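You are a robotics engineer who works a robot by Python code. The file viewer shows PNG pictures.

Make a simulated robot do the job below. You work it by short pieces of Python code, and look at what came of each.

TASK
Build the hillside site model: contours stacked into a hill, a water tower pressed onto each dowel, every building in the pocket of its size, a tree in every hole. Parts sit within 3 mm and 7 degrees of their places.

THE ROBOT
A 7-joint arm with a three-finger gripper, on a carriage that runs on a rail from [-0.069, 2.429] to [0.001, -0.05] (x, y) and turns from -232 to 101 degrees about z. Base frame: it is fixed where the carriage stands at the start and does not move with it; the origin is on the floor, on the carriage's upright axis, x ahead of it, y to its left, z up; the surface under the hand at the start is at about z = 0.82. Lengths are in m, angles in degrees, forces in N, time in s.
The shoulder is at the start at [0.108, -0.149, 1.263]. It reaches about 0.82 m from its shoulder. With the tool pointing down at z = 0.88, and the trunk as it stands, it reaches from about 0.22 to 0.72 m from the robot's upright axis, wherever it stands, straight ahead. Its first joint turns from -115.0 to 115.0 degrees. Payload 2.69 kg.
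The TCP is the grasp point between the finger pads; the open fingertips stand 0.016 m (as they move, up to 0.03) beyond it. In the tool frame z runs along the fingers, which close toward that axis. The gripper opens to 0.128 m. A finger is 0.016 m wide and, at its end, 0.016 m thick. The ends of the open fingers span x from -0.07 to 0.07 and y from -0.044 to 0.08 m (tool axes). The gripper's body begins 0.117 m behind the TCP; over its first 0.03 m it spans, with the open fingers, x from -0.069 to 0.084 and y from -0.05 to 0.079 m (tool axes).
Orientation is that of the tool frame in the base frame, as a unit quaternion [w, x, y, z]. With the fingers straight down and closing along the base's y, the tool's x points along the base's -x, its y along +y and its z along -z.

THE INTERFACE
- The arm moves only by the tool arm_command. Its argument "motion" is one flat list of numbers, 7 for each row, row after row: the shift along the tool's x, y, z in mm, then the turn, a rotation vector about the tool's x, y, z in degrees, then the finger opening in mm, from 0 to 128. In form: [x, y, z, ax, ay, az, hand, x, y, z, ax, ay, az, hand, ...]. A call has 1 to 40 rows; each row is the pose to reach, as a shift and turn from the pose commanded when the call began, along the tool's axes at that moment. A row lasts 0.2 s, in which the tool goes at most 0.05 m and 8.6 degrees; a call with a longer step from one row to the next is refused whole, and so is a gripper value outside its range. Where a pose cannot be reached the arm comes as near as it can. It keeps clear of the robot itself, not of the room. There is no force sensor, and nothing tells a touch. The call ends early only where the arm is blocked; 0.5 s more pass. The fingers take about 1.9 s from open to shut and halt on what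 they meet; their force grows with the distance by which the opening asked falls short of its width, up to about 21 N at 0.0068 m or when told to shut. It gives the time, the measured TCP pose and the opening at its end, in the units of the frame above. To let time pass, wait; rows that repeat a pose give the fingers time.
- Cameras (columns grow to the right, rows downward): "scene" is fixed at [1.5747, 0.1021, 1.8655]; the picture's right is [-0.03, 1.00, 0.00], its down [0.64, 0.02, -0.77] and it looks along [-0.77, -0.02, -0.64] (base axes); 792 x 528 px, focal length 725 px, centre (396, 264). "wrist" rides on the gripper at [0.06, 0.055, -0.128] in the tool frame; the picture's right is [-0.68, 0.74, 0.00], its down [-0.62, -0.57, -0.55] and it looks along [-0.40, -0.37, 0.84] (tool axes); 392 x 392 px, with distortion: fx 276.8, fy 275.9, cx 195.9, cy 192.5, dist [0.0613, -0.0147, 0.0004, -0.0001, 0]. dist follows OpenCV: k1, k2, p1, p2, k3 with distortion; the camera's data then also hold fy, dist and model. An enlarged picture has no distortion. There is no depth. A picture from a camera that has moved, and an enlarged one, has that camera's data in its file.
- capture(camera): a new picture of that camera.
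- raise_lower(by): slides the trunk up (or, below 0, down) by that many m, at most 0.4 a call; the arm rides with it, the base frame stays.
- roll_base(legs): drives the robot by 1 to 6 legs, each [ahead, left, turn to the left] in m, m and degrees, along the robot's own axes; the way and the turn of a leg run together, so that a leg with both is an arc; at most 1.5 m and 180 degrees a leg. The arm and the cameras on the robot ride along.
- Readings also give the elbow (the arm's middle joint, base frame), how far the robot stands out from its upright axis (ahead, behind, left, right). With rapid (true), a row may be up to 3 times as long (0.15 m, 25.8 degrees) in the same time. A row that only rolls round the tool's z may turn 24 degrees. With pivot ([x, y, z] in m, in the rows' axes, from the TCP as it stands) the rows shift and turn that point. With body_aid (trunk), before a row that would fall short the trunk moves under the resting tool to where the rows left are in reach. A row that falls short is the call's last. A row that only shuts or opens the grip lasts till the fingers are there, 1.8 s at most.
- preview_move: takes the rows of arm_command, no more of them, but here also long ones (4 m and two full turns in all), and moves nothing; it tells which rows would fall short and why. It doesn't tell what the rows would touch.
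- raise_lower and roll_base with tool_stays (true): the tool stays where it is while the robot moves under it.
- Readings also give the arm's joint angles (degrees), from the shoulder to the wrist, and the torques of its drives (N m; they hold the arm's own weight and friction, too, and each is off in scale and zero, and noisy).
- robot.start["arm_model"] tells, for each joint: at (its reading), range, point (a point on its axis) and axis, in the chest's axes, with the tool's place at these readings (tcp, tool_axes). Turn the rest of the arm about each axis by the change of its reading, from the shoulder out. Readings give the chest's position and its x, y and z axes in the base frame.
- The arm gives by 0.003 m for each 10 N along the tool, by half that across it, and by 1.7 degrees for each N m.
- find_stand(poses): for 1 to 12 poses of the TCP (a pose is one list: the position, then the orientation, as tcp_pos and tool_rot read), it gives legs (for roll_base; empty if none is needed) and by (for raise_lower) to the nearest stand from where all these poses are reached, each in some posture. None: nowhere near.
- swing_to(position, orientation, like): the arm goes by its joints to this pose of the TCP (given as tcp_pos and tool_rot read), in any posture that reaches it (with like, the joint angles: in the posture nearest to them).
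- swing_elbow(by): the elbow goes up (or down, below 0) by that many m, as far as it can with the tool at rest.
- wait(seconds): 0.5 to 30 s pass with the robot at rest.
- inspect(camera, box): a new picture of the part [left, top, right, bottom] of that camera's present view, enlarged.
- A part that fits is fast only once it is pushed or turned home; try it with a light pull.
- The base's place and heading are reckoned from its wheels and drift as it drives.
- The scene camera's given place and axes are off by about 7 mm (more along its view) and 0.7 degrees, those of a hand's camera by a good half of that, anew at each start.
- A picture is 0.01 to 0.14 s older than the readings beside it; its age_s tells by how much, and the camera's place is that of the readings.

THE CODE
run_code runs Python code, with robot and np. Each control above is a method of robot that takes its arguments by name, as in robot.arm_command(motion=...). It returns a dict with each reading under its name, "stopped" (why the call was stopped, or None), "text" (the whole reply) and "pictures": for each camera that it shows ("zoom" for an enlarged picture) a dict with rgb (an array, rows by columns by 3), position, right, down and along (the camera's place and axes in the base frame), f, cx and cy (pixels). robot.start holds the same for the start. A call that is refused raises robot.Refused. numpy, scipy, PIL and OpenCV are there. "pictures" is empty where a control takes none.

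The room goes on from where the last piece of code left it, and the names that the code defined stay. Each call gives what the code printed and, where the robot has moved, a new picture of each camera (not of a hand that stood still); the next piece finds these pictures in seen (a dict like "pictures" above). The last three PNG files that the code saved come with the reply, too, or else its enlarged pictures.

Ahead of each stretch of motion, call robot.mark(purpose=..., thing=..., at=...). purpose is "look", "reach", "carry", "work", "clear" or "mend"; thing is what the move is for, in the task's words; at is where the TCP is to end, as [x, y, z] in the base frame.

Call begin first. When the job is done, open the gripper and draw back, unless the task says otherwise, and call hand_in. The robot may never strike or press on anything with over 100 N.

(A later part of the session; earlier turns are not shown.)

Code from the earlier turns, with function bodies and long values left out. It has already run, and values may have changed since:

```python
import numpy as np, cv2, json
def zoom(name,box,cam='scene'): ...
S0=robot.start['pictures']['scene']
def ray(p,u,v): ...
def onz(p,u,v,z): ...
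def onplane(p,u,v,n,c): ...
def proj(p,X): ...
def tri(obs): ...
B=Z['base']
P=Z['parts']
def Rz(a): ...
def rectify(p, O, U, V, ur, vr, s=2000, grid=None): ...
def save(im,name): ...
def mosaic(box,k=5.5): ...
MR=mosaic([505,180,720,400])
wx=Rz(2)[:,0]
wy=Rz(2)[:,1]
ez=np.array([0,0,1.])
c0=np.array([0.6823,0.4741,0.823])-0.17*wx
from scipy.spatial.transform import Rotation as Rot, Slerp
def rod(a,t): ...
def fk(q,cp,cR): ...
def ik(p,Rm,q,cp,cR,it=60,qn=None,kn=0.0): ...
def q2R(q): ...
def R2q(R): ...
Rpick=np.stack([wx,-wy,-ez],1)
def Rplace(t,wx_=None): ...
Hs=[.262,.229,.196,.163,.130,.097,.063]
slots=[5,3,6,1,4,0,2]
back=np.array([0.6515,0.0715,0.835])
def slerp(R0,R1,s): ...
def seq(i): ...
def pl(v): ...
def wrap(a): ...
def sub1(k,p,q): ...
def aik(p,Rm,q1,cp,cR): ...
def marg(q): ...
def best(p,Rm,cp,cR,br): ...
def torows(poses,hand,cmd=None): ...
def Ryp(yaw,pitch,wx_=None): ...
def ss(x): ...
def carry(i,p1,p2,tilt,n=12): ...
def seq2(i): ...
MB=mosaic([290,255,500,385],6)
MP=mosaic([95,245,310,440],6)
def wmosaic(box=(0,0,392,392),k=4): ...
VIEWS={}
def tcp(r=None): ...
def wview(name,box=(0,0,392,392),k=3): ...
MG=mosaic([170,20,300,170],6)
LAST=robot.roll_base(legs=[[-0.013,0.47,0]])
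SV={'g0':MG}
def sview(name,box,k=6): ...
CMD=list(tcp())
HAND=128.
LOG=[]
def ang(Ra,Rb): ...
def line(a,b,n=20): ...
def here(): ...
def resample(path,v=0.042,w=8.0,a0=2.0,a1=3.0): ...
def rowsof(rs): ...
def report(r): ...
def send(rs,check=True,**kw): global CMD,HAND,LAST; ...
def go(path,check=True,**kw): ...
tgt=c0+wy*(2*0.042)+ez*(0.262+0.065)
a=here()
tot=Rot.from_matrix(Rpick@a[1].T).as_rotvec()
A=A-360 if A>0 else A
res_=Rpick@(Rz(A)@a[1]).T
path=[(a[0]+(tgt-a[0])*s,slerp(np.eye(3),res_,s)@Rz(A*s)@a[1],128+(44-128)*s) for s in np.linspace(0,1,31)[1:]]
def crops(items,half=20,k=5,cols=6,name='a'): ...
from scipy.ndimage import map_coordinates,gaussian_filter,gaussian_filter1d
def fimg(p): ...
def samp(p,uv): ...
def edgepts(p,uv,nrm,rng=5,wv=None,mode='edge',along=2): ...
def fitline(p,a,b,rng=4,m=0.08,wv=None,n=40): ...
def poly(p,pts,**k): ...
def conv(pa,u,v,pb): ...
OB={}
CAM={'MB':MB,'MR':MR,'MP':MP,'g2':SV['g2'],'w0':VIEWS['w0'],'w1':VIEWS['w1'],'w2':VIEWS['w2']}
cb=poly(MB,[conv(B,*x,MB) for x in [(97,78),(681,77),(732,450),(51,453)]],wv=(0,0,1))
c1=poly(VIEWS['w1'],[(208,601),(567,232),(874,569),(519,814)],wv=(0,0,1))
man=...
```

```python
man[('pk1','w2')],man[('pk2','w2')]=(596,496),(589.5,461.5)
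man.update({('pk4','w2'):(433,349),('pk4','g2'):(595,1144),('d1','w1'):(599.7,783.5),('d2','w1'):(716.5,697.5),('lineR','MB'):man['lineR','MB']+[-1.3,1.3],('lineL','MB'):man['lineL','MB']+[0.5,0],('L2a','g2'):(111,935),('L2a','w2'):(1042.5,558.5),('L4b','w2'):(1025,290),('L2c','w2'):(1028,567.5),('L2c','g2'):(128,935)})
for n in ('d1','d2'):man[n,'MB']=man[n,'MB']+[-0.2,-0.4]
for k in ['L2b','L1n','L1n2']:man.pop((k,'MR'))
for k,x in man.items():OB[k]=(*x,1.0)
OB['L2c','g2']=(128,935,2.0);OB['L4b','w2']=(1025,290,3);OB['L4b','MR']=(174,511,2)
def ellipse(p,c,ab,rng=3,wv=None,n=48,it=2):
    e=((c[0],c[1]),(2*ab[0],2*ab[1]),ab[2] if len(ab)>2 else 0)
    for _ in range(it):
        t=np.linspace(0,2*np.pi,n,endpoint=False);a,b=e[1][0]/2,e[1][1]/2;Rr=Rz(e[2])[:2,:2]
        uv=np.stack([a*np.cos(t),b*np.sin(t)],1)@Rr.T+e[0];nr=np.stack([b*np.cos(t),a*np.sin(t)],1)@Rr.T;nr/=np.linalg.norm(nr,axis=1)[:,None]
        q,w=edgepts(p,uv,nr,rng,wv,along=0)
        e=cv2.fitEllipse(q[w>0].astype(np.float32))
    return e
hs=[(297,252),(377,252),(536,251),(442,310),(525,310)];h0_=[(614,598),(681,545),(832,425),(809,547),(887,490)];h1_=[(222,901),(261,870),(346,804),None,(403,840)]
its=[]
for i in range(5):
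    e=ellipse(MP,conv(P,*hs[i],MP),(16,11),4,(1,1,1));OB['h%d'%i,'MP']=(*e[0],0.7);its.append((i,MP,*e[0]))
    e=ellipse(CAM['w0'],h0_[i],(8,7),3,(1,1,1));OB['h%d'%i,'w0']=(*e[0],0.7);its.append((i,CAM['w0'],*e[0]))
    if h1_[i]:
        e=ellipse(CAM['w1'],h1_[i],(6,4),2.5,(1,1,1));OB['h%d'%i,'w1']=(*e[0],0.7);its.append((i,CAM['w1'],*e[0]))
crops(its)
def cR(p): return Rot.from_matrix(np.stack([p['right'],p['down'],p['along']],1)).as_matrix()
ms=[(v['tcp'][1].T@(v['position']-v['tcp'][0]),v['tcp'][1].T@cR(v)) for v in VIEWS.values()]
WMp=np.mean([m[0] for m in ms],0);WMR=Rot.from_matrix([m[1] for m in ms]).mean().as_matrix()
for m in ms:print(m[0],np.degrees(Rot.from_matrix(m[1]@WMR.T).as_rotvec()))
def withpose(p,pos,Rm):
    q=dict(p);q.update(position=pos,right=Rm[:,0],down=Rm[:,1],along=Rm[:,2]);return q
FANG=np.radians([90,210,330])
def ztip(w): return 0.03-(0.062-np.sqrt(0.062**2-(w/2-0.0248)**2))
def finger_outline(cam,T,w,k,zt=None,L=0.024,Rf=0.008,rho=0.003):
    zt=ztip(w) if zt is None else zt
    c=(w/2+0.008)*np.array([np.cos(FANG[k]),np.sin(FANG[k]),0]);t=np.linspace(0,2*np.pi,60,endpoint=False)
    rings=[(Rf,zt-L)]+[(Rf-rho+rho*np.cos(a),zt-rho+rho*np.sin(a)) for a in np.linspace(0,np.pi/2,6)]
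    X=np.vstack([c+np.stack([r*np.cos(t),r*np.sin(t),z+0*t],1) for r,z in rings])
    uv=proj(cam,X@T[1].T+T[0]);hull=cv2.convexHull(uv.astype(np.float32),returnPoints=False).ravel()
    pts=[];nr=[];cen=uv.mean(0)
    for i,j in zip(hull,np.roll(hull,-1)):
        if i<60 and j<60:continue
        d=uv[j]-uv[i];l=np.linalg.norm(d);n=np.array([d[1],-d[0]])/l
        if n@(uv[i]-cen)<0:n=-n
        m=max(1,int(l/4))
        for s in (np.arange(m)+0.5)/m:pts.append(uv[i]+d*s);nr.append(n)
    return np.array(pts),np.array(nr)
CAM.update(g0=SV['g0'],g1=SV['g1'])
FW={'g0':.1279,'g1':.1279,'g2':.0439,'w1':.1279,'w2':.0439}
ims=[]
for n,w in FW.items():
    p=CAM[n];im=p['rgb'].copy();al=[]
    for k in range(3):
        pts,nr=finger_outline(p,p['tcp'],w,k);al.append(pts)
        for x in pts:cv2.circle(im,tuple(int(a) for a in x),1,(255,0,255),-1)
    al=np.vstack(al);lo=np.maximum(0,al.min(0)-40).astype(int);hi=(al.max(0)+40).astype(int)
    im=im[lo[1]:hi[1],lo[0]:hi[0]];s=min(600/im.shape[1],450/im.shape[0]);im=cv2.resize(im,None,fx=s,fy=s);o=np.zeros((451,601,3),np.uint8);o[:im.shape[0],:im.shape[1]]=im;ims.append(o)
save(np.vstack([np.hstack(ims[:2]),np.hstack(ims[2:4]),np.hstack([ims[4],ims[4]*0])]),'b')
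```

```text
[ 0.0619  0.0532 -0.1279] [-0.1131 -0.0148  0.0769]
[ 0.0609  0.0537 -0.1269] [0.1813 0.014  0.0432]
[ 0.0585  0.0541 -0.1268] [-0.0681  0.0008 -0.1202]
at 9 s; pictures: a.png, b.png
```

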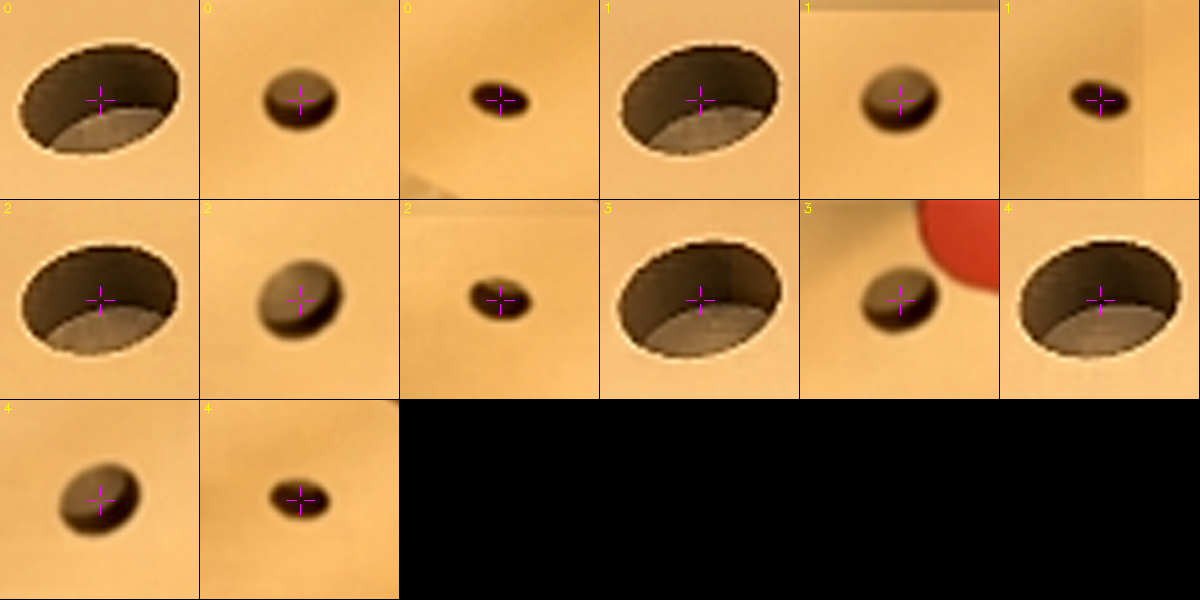

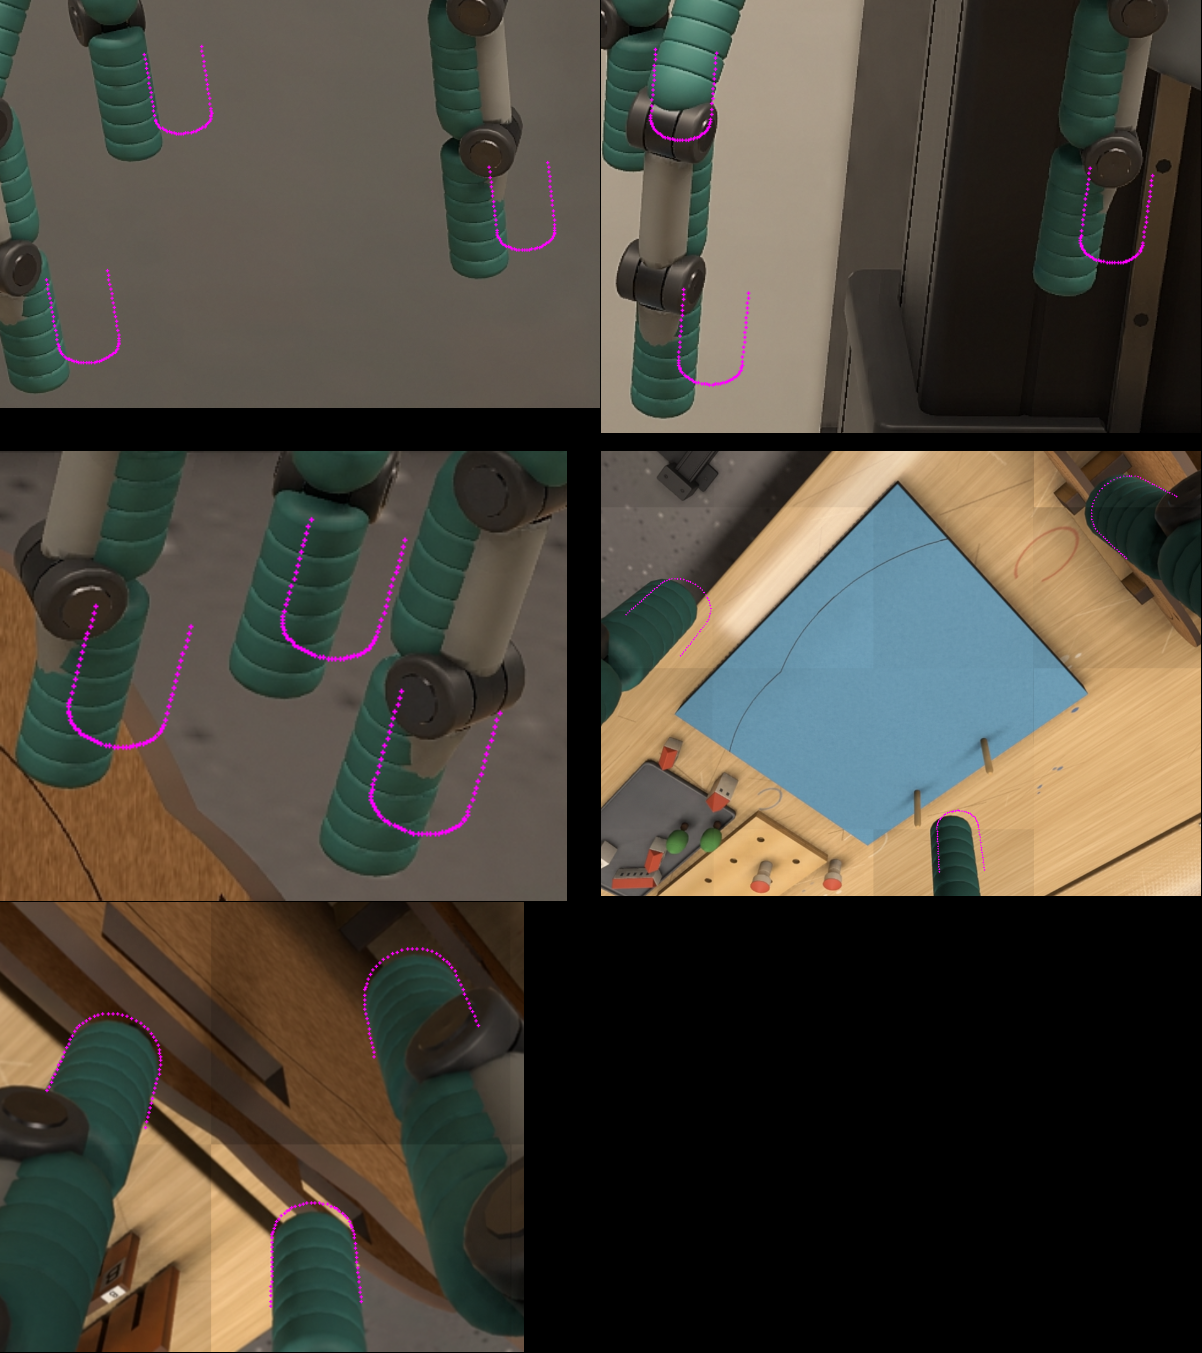

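```python
def finger_sil(cam,T,w,k,dz=0,dr=0,L=0.016,Rf=0.008,rho=0.003,step=5):
    zt=ztip(w)+dz
    u=np.array([np.cos(FANG[k]),np.sin(FANG[k]),0]);c=(w/2+0.008+dr)*u;t=np.linspace(0,2*np.pi,90,endpoint=False)
    rings=[(Rf,zt-L)]+[(Rf-rho+rho*np.cos(a),zt-rho+rho*np.sin(a)) for a in np.linspace(0,np.pi/2,7)]
    X=np.vstack([c+np.stack([r*np.cos(t),r*np.sin(t),z+0*t],1) for r,z in rings])
    uv=proj(cam,X@T[1].T+T[0]);hull=cv2.convexHull(uv.astype(np.float32),returnPoints=False).ravel()
    pts=[];nr=[];XX=[];cen=uv.mean(0);acc=0
    for i,j in zip(hull,np.roll(hull,-1)):
        if i<90 and j<90:continue
        d=uv[j]-uv[i];l=np.linalg.norm(d);n=np.array([d[1],-d[0]])/l
        if n@(uv[i]-cen)<0:n=-n
        while acc<l:
            s=acc/l;pts.append(uv[i]+d*s);nr.append(n);XX.append(X[i]+(X[j]-X[i])*s);acc+=step
        acc-=l
    XX=np.array(XX);rad=XX-c;rad[:,2]=0;rad/=np.linalg.norm(rad,axis=1)[:,None]
    return np.array(pts),np.array(nr),XX-dr*u-dz*ez-(Rf-0.008)*rad,u,rad
def green(c): return (c[...,1]-c[...,0])/(c.sum(-1)+30)
def finger_edges(p,pts,nr,rng):
    t=np.arange(-rng-4,rng+4.01,0.25);pr=samp(p,pts[:,None]+t[None,:,None]*nr[:,None]);g=green(pr)
    dg=-gaussian_filter1d(g,4,axis=1,order=1);dg[:,:16]=0;dg[:,-16:]=0
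    j=dg.argmax(1);i=np.arange(len(pts));gi=g[i,np.maximum(j-14,0)];go_=g[i,np.minimum(j+14,len(t)-1)]
    q0=pts+t[j][:,None]*nr
    q,w=edgepts(p,q0,nr,2.5,None,along=1)
    return q,(gi>0.07)&(go_<0.04)&(w>0.8)
SCp=np.array(S0['position']);SCR=cR(S0)
VIEWS['w1']['cmd']=VIEWS['w1']['tcp']
# POSE: name -> dict(stand, cmd, reads)
def reads(v): return [v['tcp'],(v['position']-cR(v)@WMR.T@WMp,cR(v)@WMR.T)]
POSE={'p0':dict(stand='0',cmd=None,reads=reads(VIEWS['w0'])),'p1':dict(stand='A',cmd=VIEWS['w1']['cmd'],reads=reads(VIEWS['w1'])),'p2':dict(stand='A',cmd=VIEWS['w2']['cmd'],reads=reads(VIEWS['w2']))}
VP={'w0':'p0','w1':'p1','w2':'p2','g0':'p0','g1':'p1','g2':'p2'}
PAR={'sc':np.array([0,0,0,0,0,0.]),'wm':np.zeros(6),'rdA':np.zeros(6),'rd0':np.zeros(6),'fg':np.zeros(3)}
PRI={'sc':np.r_[[.012]*3,[.014]*3],'wm':np.r_[[.004]*3,[.007]*3],'rdA':np.r_[[.0012]*3,[.003]*3],'rd0':np.array([.008,.008,.0015,.003,.003,.01]),'fg':np.array([.0007,.0005,.0015])}
PIV={'A':np.array([0.35,0.255,1.18]),'0':np.array([0.36,-0.22,1.18])}
def RV(v): 
    a=np.linalg.norm(v);return np.eye(3) if a<1e-12 else rod(v/a,a)
def LG(M): return np.array([M[2,1]-M[1,2],M[0,2]-M[2,0],M[1,0]-M[0,1]])/2
def posePP(n,P_=None):
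    P_=P_ or PAR;b=POSE[n]['base'];x=P_[n];return b[0]+x[:3],RV(x[3:])@b[1]
def scenepose(P_=None):
    x=(P_ or PAR)['sc'];return SCp+x[:3],RV(x[3:])@SCR
def wristpose(T,P_=None):
    x=(P_ or PAR)['wm'];return T[0]+T[1]@(WMp+x[:3]),T[1]@RV(x[3:])@WMR
def cam(n,P_=None):
    p=CAM[n]
    return withpose(p,*(wristpose(posePP(VP[n],P_),P_) if n[0]=='w' else scenepose(P_)))
FE={}
def assoc(rng,names=None):
    for n,w in FW.items():
        if names and n not in names:continue
        c=cam(n);T=posePP(VP[n]);L=[];key='dz%d'%round(w*200)
        if key not in PAR:PAR[key]=np.zeros(1);PRI[key]=np.array([0.002])
        for k in range(3):
            if (n,k) in FSKIP:continue
            pts,nr,X,u,rad=finger_sil(c,T,w,k,PAR[key][0],PAR['fg'][0],Rf=0.008+PAR['fg'][1])
            q,ok=finger_edges(CAM[n],pts,nr,rng)
            L.append((q[ok],nr[ok],X[ok],np.tile(u,(ok.sum(),1)),rad[ok]))
        FE[n]=[np.vstack(x) for x in zip(*L)]+[key]
FSKIP={('g1',1)}
EXTRA=[]
def resid(P_,parts=False):
    out={}
    cams={n:cam(n,P_) for n in CAM if n in VP or n[0]!='w'}
    for k in PRI:out['pri',k]=P_[k]/PRI[k]
    for n,d in POSE.items():
        T=posePP(n,P_);x=P_['rd'+d['stand']];Rr=RV(x[3:]);pv=PIV[d['stand']]
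        for j,(p,Rm) in enumerate(d['reads']): out['read',n,j]=np.r_[(Rr@(p-pv)+pv+x[:3]-T[0])/0.0011,LG(Rr@Rm@T[1].T)/0.0022]
        if d['cmd'] is not None: out['cmd',n]=np.r_[(d['cmd'][0]-T[0])/0.0008,LG(d['cmd'][1]@T[1].T)/0.004]
    for (a,n),(u,v,s) in OB.items(): out['ob',a,n]=(proj(cams[n],P_['X'+a])[0]-(u,v))/s
    for n,(q,nr,X,u,rad,key) in FE.items():
        T=posePP(VP[n],P_);XX=X+P_['fg'][0]*u+P_['fg'][1]*rad+P_[key][0]*ez
        r=((proj(cams[n],XX@T[1].T+T[0])-q)*nr).sum(1);r=np.sign(r)*np.sqrt(2*(np.sqrt(1+r*r)-1)+1e-12)
        out['fe',n]=r/(3.0 if n[0]=='g' else 5.0)
    for i,f in enumerate(EXTRA): out['ex',i]=f(P_,cams)
    return out if parts else np.concatenate(list(out.values()))
def solve(keys=None,it=4):
    for n,d in POSE.items():
        if n not in PAR: d['base']=d['cmd'] if d['cmd'] is not None else d['reads'][0];PAR[n]=np.zeros(6)
    for a in set(a for a,n in OB):
        if 'X'+a not in PAR: PAR['X'+a]=tri([(cam(n),*OB[b,n][:2]) for b,n in OB if b==a])[0]
    keys=keys or list(PAR);sz=np.cumsum([0]+[len(PAR[k]) for k in keys])
    def un(x):
        P_=dict(PAR);P_.update({k:x[a:b] for k,a,b in zip(keys,sz,sz[1:])});return P_
    x=np.concatenate([PAR[k] for k in keys])
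    for _ in range(it):
        r=resid(un(x));J=np.stack([(resid(un(x+1e-6*e))-r)/1e-6 for e in np.eye(len(x))],1)
        Hh=J.T@J+1e-3*np.eye(len(x));x=x-np.linalg.solve(Hh,J.T@r)
    PAR.update({k:v.copy() for k,v in un(x).items()});sd=np.sqrt(np.diag(np.linalg.inv(Hh)))
    global SD;SD={k:sd[a:b] for k,a,b in zip(keys,sz,sz[1:])}
    r=resid(PAR);print('chi2',r@r,len(r))
def baseflat(P_,c):
    X=np.array([P_['X'+n] for n in ['bFR','bFL','bBL','bBR','kink','lineR','lineL']]);x=P_['rdA'];up=RV(x[3:])@ez
    h=X@up;a,b,c_,d=X[:4]
    return np.r_[(h-h.mean())/0.0001,(a+c_-b-d)/0.0001,(np.linalg.norm(a-c_)-np.linalg.norm(b-d))/0.0001,(P_['Xd1']-P_['Xd2'])@up/0.0001]
EXTRA.append(baseflat)
solve();PAR['sc'][:]=np.r_[0,0,0,0,0,0.]
# first guess for the scene camera from the fingertip offsets
v=SCR@np.array([-0.0088,-0.0112*0,0]);PAR['sc'][3:]=SCR@np.array([0.0055,0.0088,0])
for n in ['p0','p1','p2','wm','rd0','rdA']:PAR[n][:]=0
for rng in (14,8,4,3):
    assoc(rng);solve(it=2)
def show_fingers(names,name='b'):
    ims=[]
    for n in names:
        w=FW[n];im=CAM[n]['rgb'].copy();al=[];key='dz%d'%round(w*200)
        for k in range(3):
            pts=finger_sil(cam(n),posePP(VP[n]),w,k,PAR[key][0],PAR['fg'][0],Rf=0.008+PAR['fg'][1])[0];al.append(pts)
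            for x in pts:cv2.circle(im,tuple(int(a) for a in x),1,(255,0,255),-1)
        al=np.vstack(al);lo=np.maximum(0,al.min(0)-40).astype(int);hi=(al.max(0)+40).astype(int)
        im=im[lo[1]:hi[1],lo[0]:hi[0]];s=min(600/im.shape[1],450/im.shape[0]);im=cv2.resize(im,None,fx=s,fy=s);o=np.zeros((451,601,3),np.uint8);o[:im.shape[0],:im.shape[1]]=im;ims.append(o)
    if len(ims)%2:ims.append(ims[0]*0)
    save(np.vstack([np.hstack(ims[i:i+2]) for i in range(0,len(ims),2)]),name)
show_fingers(list(FW))
def dump(th=2):
    for k in PAR:print(k,np.round(PAR[k]*1000,1),np.round(SD[k]*1000,1) if k in SD else '')
    for k,r in resid(PAR,True).items():
        if k[0]=='fe':print(k,len(r),r.std())
        elif np.abs(r).max()>th:print(k,np.round(r,1))
dump()
```

```text
chi2 26.22639938100529 181
chi2 68.72972304298732 628
chi2 35.42845051562367 639
chi2 34.69025185401096 638
chi2 33.90353668433542 637
sc [-9.1  0.5 -0.7  4.6  3.8 -7.8] [2.7 3.2 3.3 1.6 2.1 2.2]
wm [-1.7 -0.4  1.7 -8.6  0.5 -3. ] [0.3 0.3 1.4 1.4 2.  1.3]
rdA [ 0.1  1.1  0.8  1.6 -1.6  0.5] [0.7 0.7 0.7 1.5 1.9 1.8]
rd0 [-0.5  2.1 -0.   0.5 -0.5  1. ] [1.8 1.6 1.1 2.1 2.4 2.9]
fg [ 0.2 -0.1  0. ] [0.1 0.1 1.5]
p0 [-1.3  1.9  0.3  1.7 -0.8  0.4] [1.6 1.4 1.  2.  2.5 2.5]
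p1 [-0.1  0.4  0.5 -0.2 -1.1  0.5] [0.6 0.6 0.6 1.7 2.1 2. ]
p2 [ 0.1 -0.9 -0.8  2.5  2.2  3.9] [0.7 0.6 0.6 1.9 2.1 2.1]
Xh4 [ 609.3 -186.9  833.2] [1.6 1.5 2. ]
Xh0 [ 554.6 -368.3  833. ] [1.9 1.8 2.1]
Xh1 [ 552.9 -308.4  833. ] [1.8 1.7 2. ]
Xkink [399.7  32.6 841.3] [1.3 1.1 1.7]
XbBL [636.9 253.6 842. ] [1.1 1.  1.7]
Xh3 [ 611.1 -246.8  833.1] [1.7 1.7 2. ]
XL2c [ 336.   481.2 1010.6] [1.9 0.8 2.3]
XbBR [646.6 -85.6 841.5] [1.4 1.4 1.8]
XlineL [410.7 247.3 841.7] [1.1 0.8 1.7]
Xpk4 [ 547.2  565.3 1085.5] [0.7 0.7 1.6]
Xd1 [619.1  25.3 897.7] [1.3 1.2 1.8]
XL2a [ 336.3  475.4 1010.6] [1.6 0.7 1.9]
Xpk2 [ 493.2  564.  1059.6] [0.9 0.7 1.7]
Xpk1 [ 491.5  563.5 1078.8] [0.9 0.7 1.6]
XbFL [347.6 245.4 841.5] [1.1 0.8 1.7]
Xh2 [ 549.4 -188.6  833.2] [1.6 1.5 1.9]
XlineR [428.9 -91.8 841.1] [1.4 1.3 1.8]
Xpk3 [ 549.6  565.2 1066.9] [0.8 0.7 1.6]
XL4b [333.7 394.  825.4] [2.7 1.1 3.1]
Xd2 [611.  133.  897.9] [1.2 1.  1.7]
XbFR [357.2 -93.8 841. ] [1.4 1.3 1.8]
dz26 [-0.4] [1.3]
dz9 [-0.] [1.3]
('fe', 'g0') 87 0.10661530118266227
('fe', 'g1') 45 0.13156352124341125
('fe', 'g2') 92 0.12874786917322356
('fe', 'w1') 127 0.10197238263794851
('fe', 'w2') 103 0.08667996798288777
at 9 s; pictures: b.png
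```

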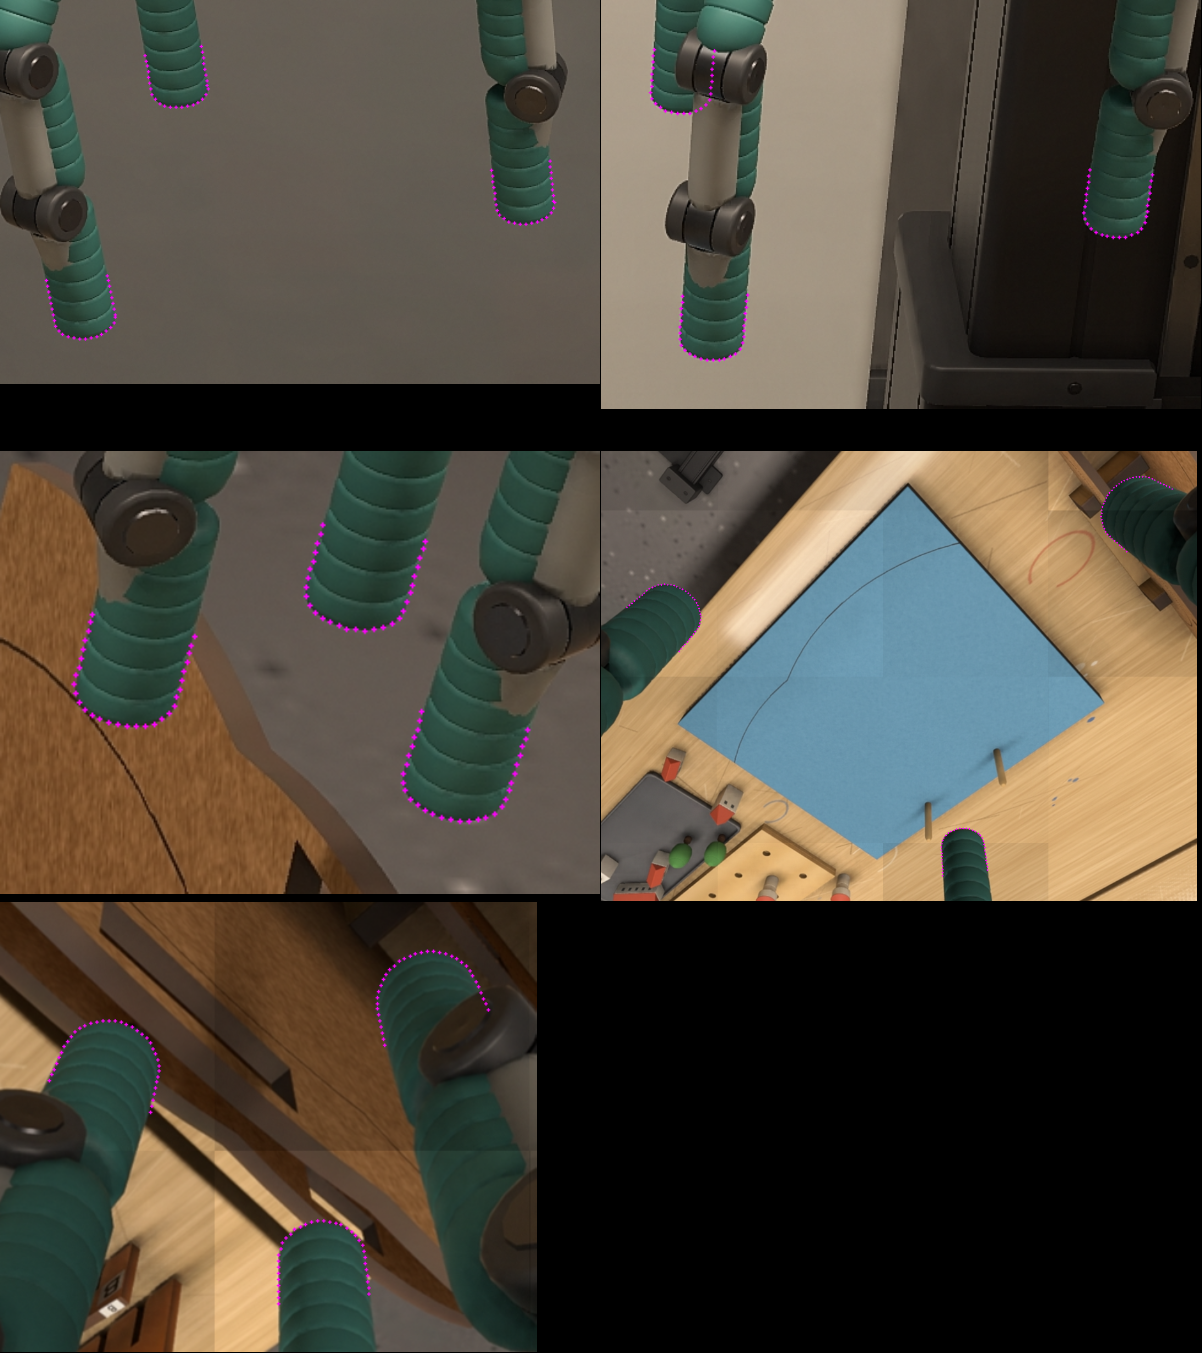

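```python
def basesize(P_,c):
    a,b,c_,d=[P_['X'+n] for n in ['bFR','bFL','bBL','bBR']]
    return np.r_[(np.linalg.norm(a-b)-0.34)/0.0004,(np.linalg.norm(b-c_)-0.29)/0.0004,P_['dz26'][0]/0.0004]
EXTRA.append(basesize);solve(it=2)
def frames():
    global wx,wy,wz,back,BF
    a,b,c_,d=[PAR['X'+n] for n in ['bFR','bFL','bBL','bBR']]
    wy=(b-a+c_-d);wy/=np.linalg.norm(wy);wx=(d-a+c_-b);wx-=wy*(wx@wy);wx/=np.linalg.norm(wx);wz=np.cross(wx,wy);back=(c_+d)/2
    BF=np.stack([wy,-wx,wz],1)  # s, v, n
frames();print(wx,wy,wz,back,[BF.T@(PAR['X'+n]-back) for n in ('d1','d2','kink')])
Rpick=np.stack([wx,-wy,-wz],1)
cR_=cam('MR')
yL2=(PAR['XL2a']-back)@wy;yL1=np.mean([(PAR['Xpk%d'%i]-back)@wy for i in (1,2,3,4)]);print(yL2,yL1,(PAR['XL2a']-back)@wx)
for k,(u,v) in enumerate([(190,1078),(333,1164),(414,1006),(582,1163),(703,1151),(831,1162),(956,1161)]):
    X=onplane(cR_,u,v,wz,back@wz-0.012);print(k,(X-back)@wx,(X-back)@wy)
X=onplane(cR_,1007,665,wy,back@wy+yL1);print((X-back)@wx,(X-back)@wz)
```

```text
chi2 34.68718040879003 640
[0.9996 0.0284 0.0018] [-0.0284  0.9996  0.0016] [-0.0017 -0.0016  1.    ] [0.642  0.0835 0.8408] [array([-0.0581,  0.0242,  0.0562]), array([0.0501, 0.0293, 0.0562]), array([-0.0445,  0.2438,  0.    ])]
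0.4007934411764714 0.48488775921546706 -0.2943129387038961
0 0.0062678861863375256 0.2753969330270383
1 0.04475263911067581 0.3174027919978892
2 -0.026717058048207863 0.35927287306055605
3 0.04472100058209527 0.40136479092239874
4 0.03967602659850472 0.44350373653300385
5 0.04468933013546242 0.4854114936430597
6 0.044456371484453215 0.5277026916502852
0.046534411744491695 0.21617189251919303
at 9 s; pictures: none, as the robot has not moved
```

```python
def rackpt(k,s,v,n=0): return back+wx*(-0.1243+s)+wy*(0.4008+0.042*(k-3)-n)+wz*(v-0.0128)
def bez(pts,n=24):
    pts=np.array(pts,float);out=[]
    for s in np.linspace(0,1,n+1)[1:]:
        q=pts.copy()
        while len(q)>1:q=q[:-1]*(1-s)+q[1:]*s
        out.append(q[0])
    return out
def grip(w,n=1):
    return send([(CMD[0],CMD[1],w)]*n,check=False)
GY=0.0067 # top face in tool y when gripped
G1=(0.002,0.229)
pg=rackpt(5,*G1,-GY);print(pg)
a=here();p1=pg+wz*0.065
path=[(p,slerp(a[1],Rpick,min(1,(i+1)/18)),44) for i,p in enumerate(bez([a[0],pg+wz*0.09,p1]))];path+=line(path[-1],(pg,Rpick,44))
robot.mark(purpose='reach',thing='largest contour',at=pg.tolist())
if go(path,v=0.03): 
    pre=wmosaic((60,60,330,300),3);save(pre['rgb'],'a')
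```

```text
[0.5054 0.571  1.0576]
6 rows
t 10.6 stopped None tcp [0.5054 0.5689 1.0548] err mm [-0.  -2.1 -2.8] rot err [-0.09 -0.24  0.09] w 0.0439 
 q [-27.1, 23.0, 29.1, 120.1, -8.9, 35.4, 173.5] tau [0.17, -0.8, -11.25, -3.67, -0.18, -0.16, 0.0] chest z 1.2831
at 11 s; pictures: scene, wrist, a.png
```

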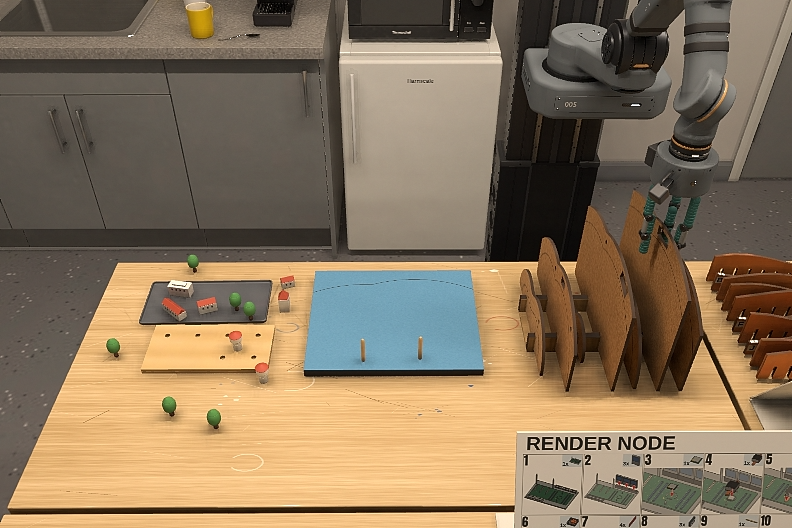

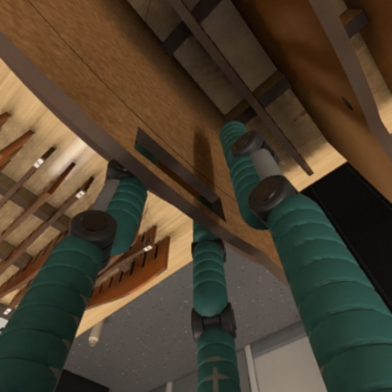

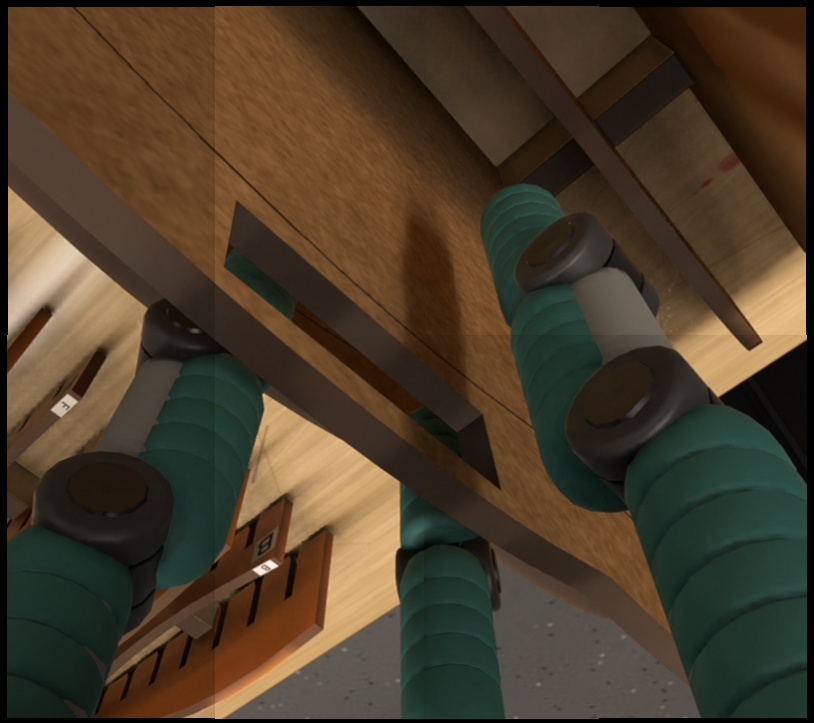

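```python
def addpose(name,wv=None,sv=None,stand='A',w=None):
    v=wv if wv is not None else wmosaic((180,180,280,280),4)
    v['tcp']=tcp()
    POSE['p'+name]=dict(stand=stand,cmd=(CMD[0].copy(),CMD[1].copy()),reads=reads(v),base=(CMD[0].copy(),CMD[1].copy()));PAR['p'+name]=np.zeros(6)
    if wv is not None: CAM['w'+name]=wv;VP['w'+name]='p'+name
    if sv is not None: CAM['g'+name]=sv;VP['g'+name]='p'+name
addpose('3',pre)
OB['pk1','w3']=(501,490,1.2);OB['pk2','w3']=(482,414,1.2);OB['pk3','w3']=(237,201,1.2);OB['pk4','w3']=(224,268,1.2)
crops([(a,pre,*OB[a,'w3'][:2]) for a in ('pk1','pk2','pk3','pk4')])
solve(it=2);frames();T=posePP('p3');print(PAR['p3']*1000,PAR['rdA']*1000,PAR['wm']*1000)
for a in ('pk1','pk2','pk3','pk4'):print(T[1].T@(PAR['X'+a]-T[0])*1000,resid(PAR,True)['ob',a,'w3'])
```

```text
chi2 47.7306968562936 666
[-0.1559  0.4349 -0.516   1.3594 -4.6074  1.6801] [ 0.2502  1.3669  1.2311  1.9183 -1.0527 -0.033 ] [-1.6784 -0.3654  1.8893 -8.8998  0.9333 -2.8086]
[-13.74     7.6441 -21.6841] [-0.3731 -0.4065]
[-11.8327   7.3516  -2.3181] [-0.1015  0.9832]
[44.484   7.7158 -9.2009] [-0.1615  0.16  ]
[ 42.1264   7.3652 -27.9382] [ 0.2031 -0.3055]
at 11 s; pictures: a.png
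```

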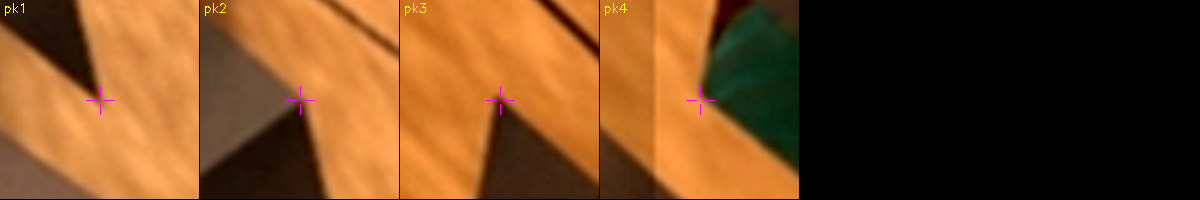

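```python
grip(0)
DW=np.array([[-0.0581,0.0242],[0.0501,0.0293]]);DM=np.r_[DW.mean(0),0];DH=0.0562;TH=0.006
STOOL=np.array([[1.,0,0],[0,0,1],[0,-1,0]]) # columns: s,v,n in tool axes
def inhand0(g): return (np.array([-g[0],GY,g[1]]),STOOL.copy())
def sheetpose(h,tilt,ds=0,dv=0,yaw=0,roll=0):
    # h: height of the sheet's mid-plane at the holes above the base top
    Rm=BF@Rz(yaw)@rod(np.array([0,1.,0]),np.radians(roll))@rod(np.array([1.,0,0]),np.radians(tilt))
    c=back+BF@(DM+[ds,dv,h]);return c-Rm@(DM+[0,0,-TH/2]),Rm
def toolfor(Tobj,IH):
    Rm=Tobj[1]@IH[1].T;return Tobj[0]-Rm@IH[0],Rm
def Ryp(yaw,pitch): return rod(wy,-np.radians(pitch))@rod(wz,np.radians(yaw))@Rpick
def boxdist(X,lo,hi): return np.linalg.norm(np.maximum(0,np.maximum(lo-X,X-hi)),axis=1).min()
def clear_sheet(path,i,IH):
    ss_,vv=np.meshgrid(np.linspace(-.17,.17,35),np.linspace(0,Hs[i],14));X0=np.stack([ss_.ravel(),vv.ravel(),0*vv.ravel()-0.003],1)@IH[1].T+IH[0]
    out=[]
    for p,Rm,h in path:
        X=(X0@Rm.T+p-back)@np.stack([wx,wy,wz],1);d=[]
        for j in range(i+1,7):
            y=0.4008+0.042*(slots[j]-3);d.append(boxdist(X,np.array([-0.2943,y,-0.02]),np.array([0.0457,y+0.006,Hs[j]-0.0128])))
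        d.append(boxdist(X,np.array([-0.19,0.255,-0.02]),np.array([-0.06,0.56,0.02])))
        dd=boxdist(X,np.array([-0.035,-0.063,0]),np.array([-0.02,0.055,DH]))
        out.append((min(d),dd,X[:,2].min(),X[:,0].min()+back[0]))
    return np.round(np.array(out)*1000).astype(int)
def carry_path(i,p0,Tend,lift,h=0,n=40,lead=0.06):
    p1=p0+wz*lift;p2,R2=Tend;out=line((p0,Rpick,h),(p1-wz*0.0,Rpick,h),10)
    res_=R2@Ryp(90,87).T
    A=np.stack([wx,wy,wz],1);d=A.T@(p2-p1)
    for s in np.linspace(0,1,n+1)[1:]:
        p=p1+A@np.array([d[0]*ss(s),d[1]*ss(s/0.8),d[2]*ss((s-0.2)/0.8)+0.025*np.sin(np.pi*min(1,s/0.5)**0.6)])
        out.append((p,slerp(np.eye(3),res_,ss(s))@Ryp(90*ss(s/0.8),87*ss((s-0.25)/0.7)),h))
    return out
IH=inhand0(G1)
Tend=toolfor(sheetpose(DH+0.04,3),IH);print(Tend)
path=carry_path(0,CMD[0],Tend,0.235)
rs=resample(path);print(len(rs));print(clear_sheet(rs,0,IH).T)
print(robot.preview_move(motion=rowsof(rs[:40]))['text'])
save(wmosaic((60,60,330,300),3)['rgb'],'a')
```

```text
t 11.5 stopped None tcp [0.5052 0.5687 1.0544] err mm [-0.2 -2.3 -3.2] rot err [-0.09 -0.13  0.09] w 0.0135 
 q [-27.1, 23.0, 29.1, 120.2, -8.9, 35.3, 173.6] tau [-0.27, -0.81, -11.3, -4.29, -0.17, -0.06, -0.04] chest z 1.2831
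(array([0.4125, 0.0787, 0.9437]), array([[-0.0278,  0.0512,  0.9983],
       [ 0.9996, -0.0005,  0.0279],
       [ 0.0019,  0.9987, -0.0512]]))
27
[[  0   8  39  39  39  40  64  38  30  23  12   8  28  39  32  25  31  49  66  70  79  91 102 108 107 106 105]
 [433 433 433 436 443 454 467 447 414 378 338 293 245 198 153 114  82  61  44  36  41  49  55  57  53  46  40]
 [ -3  28  69 110 151 192 233 247 246 238 221 198 172 147 124 106  93  87  85  86  91  98 105 108 107 101  95]
 [347 347 347 347 347 347 347 344 342 343 346 350 356 362 370 378 386 393 398 402 404 403 399 392 386 381 380]]
every row is in reach
at 12 s; pictures: scene, wrist, a.png
```

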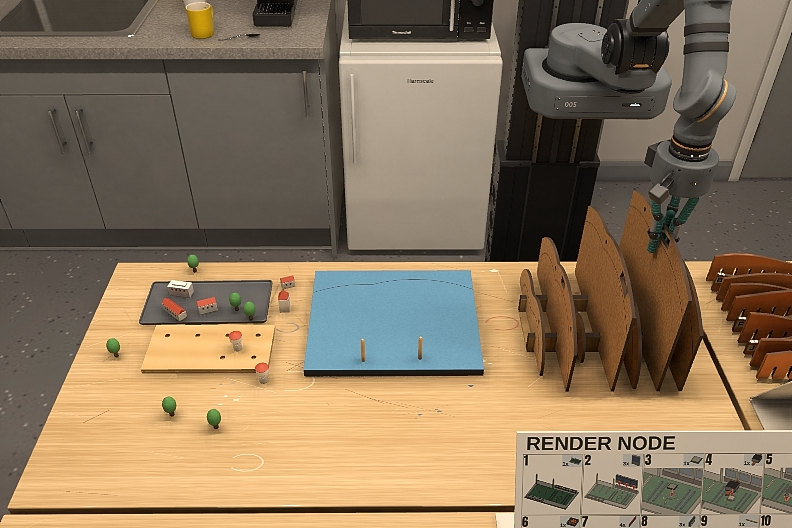

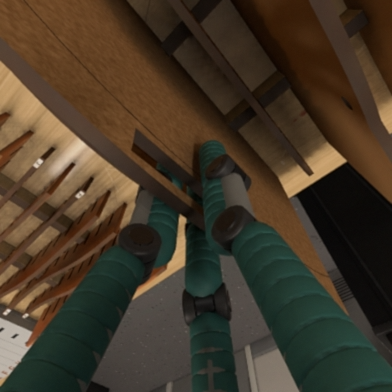

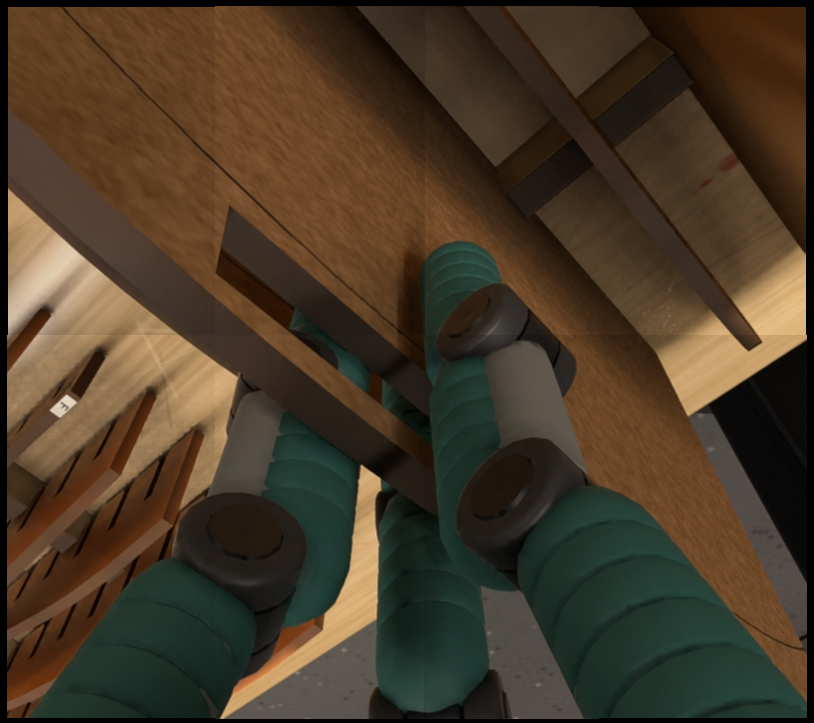

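```python
def carry_path(i,p0,Tend,lift,h=0,n=40,d0=0.33,bump=0.025):
    p1=p0+wz*lift;p2,R2=Tend;out=line((p0,CMD[1],h),(p1,Rpick,h),10)
    res_=R2@Ryp(90,87).T
    A=np.stack([wx,wy,wz],1);d=A.T@(p2-p1)
    for s in np.linspace(0,1,n+1)[1:]:
        p=p1+A@np.array([d[0]*ss(s),d[1]*ss(s/0.8),d[2]*ss((s-d0)/(1-d0))+bump*np.sin(np.pi*min(1,s/0.7)**0.5)])
        out.append((p,slerp(np.eye(3),res_,ss(s))@Ryp(90*ss(s/0.8),87*ss((s-0.25)/0.7)),h))
    return out
path=carry_path(0,CMD[0],Tend,0.235)
rs=resample(path,v=0.04,w=7,a0=3,a1=4);print(len(rs));cl=clear_sheet(rs,0,IH);print(cl.T)
if cl[3:,0].min()>=22:
    robot.mark(purpose='carry',thing='largest contour',at=Tend[0].tolist())
    send(rs)
    hw=wmosaic((120,60,300,240),6);hs_=mosaic([280,200,510,370],6);save(hw['rgb'],'a');save(hs_['rgb'],'b')
```

```text
31
[[  0   0  25  39  39  39  42  68  37  31  30  30  35  43  54  67  81  87  83  82  85  93 103 109 110 114 114 111 108 106 105]
 [433 433 433 434 438 446 456 467 445 416 386 354 320 286 250 215 183 156 134 115  97  89  87  85  84  82  77  66  55  44  40]
 [ -7  13  45  84 123 161 200 238 246 247 246 242 234 224 210 195 181 169 158 150 143 139 136 135 134 134 129 120 110 100  95]
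 [347 347 347 347 347 347 347 347 344 342 343 346 349 354 359 365 372 379 386 392 397 401 403 404 402 399 393 387 383 381 380]]
t 18.0 stopped None tcp [0.4141 0.076  0.9408] err mm [ 1.6 -2.7 -2.9] rot err [-0.36  0.44 -0.15] w 0.0135 
 q [67.2, 17.2, 101.1, 91.1, 61.4, 106.3, -136.3] tau [0.36, -0.66, -13.14, 0.13, -0.62, 1.48, -0.05] chest z 1.2831
at 18 s; pictures: scene, wrist, a.png, b.png
```

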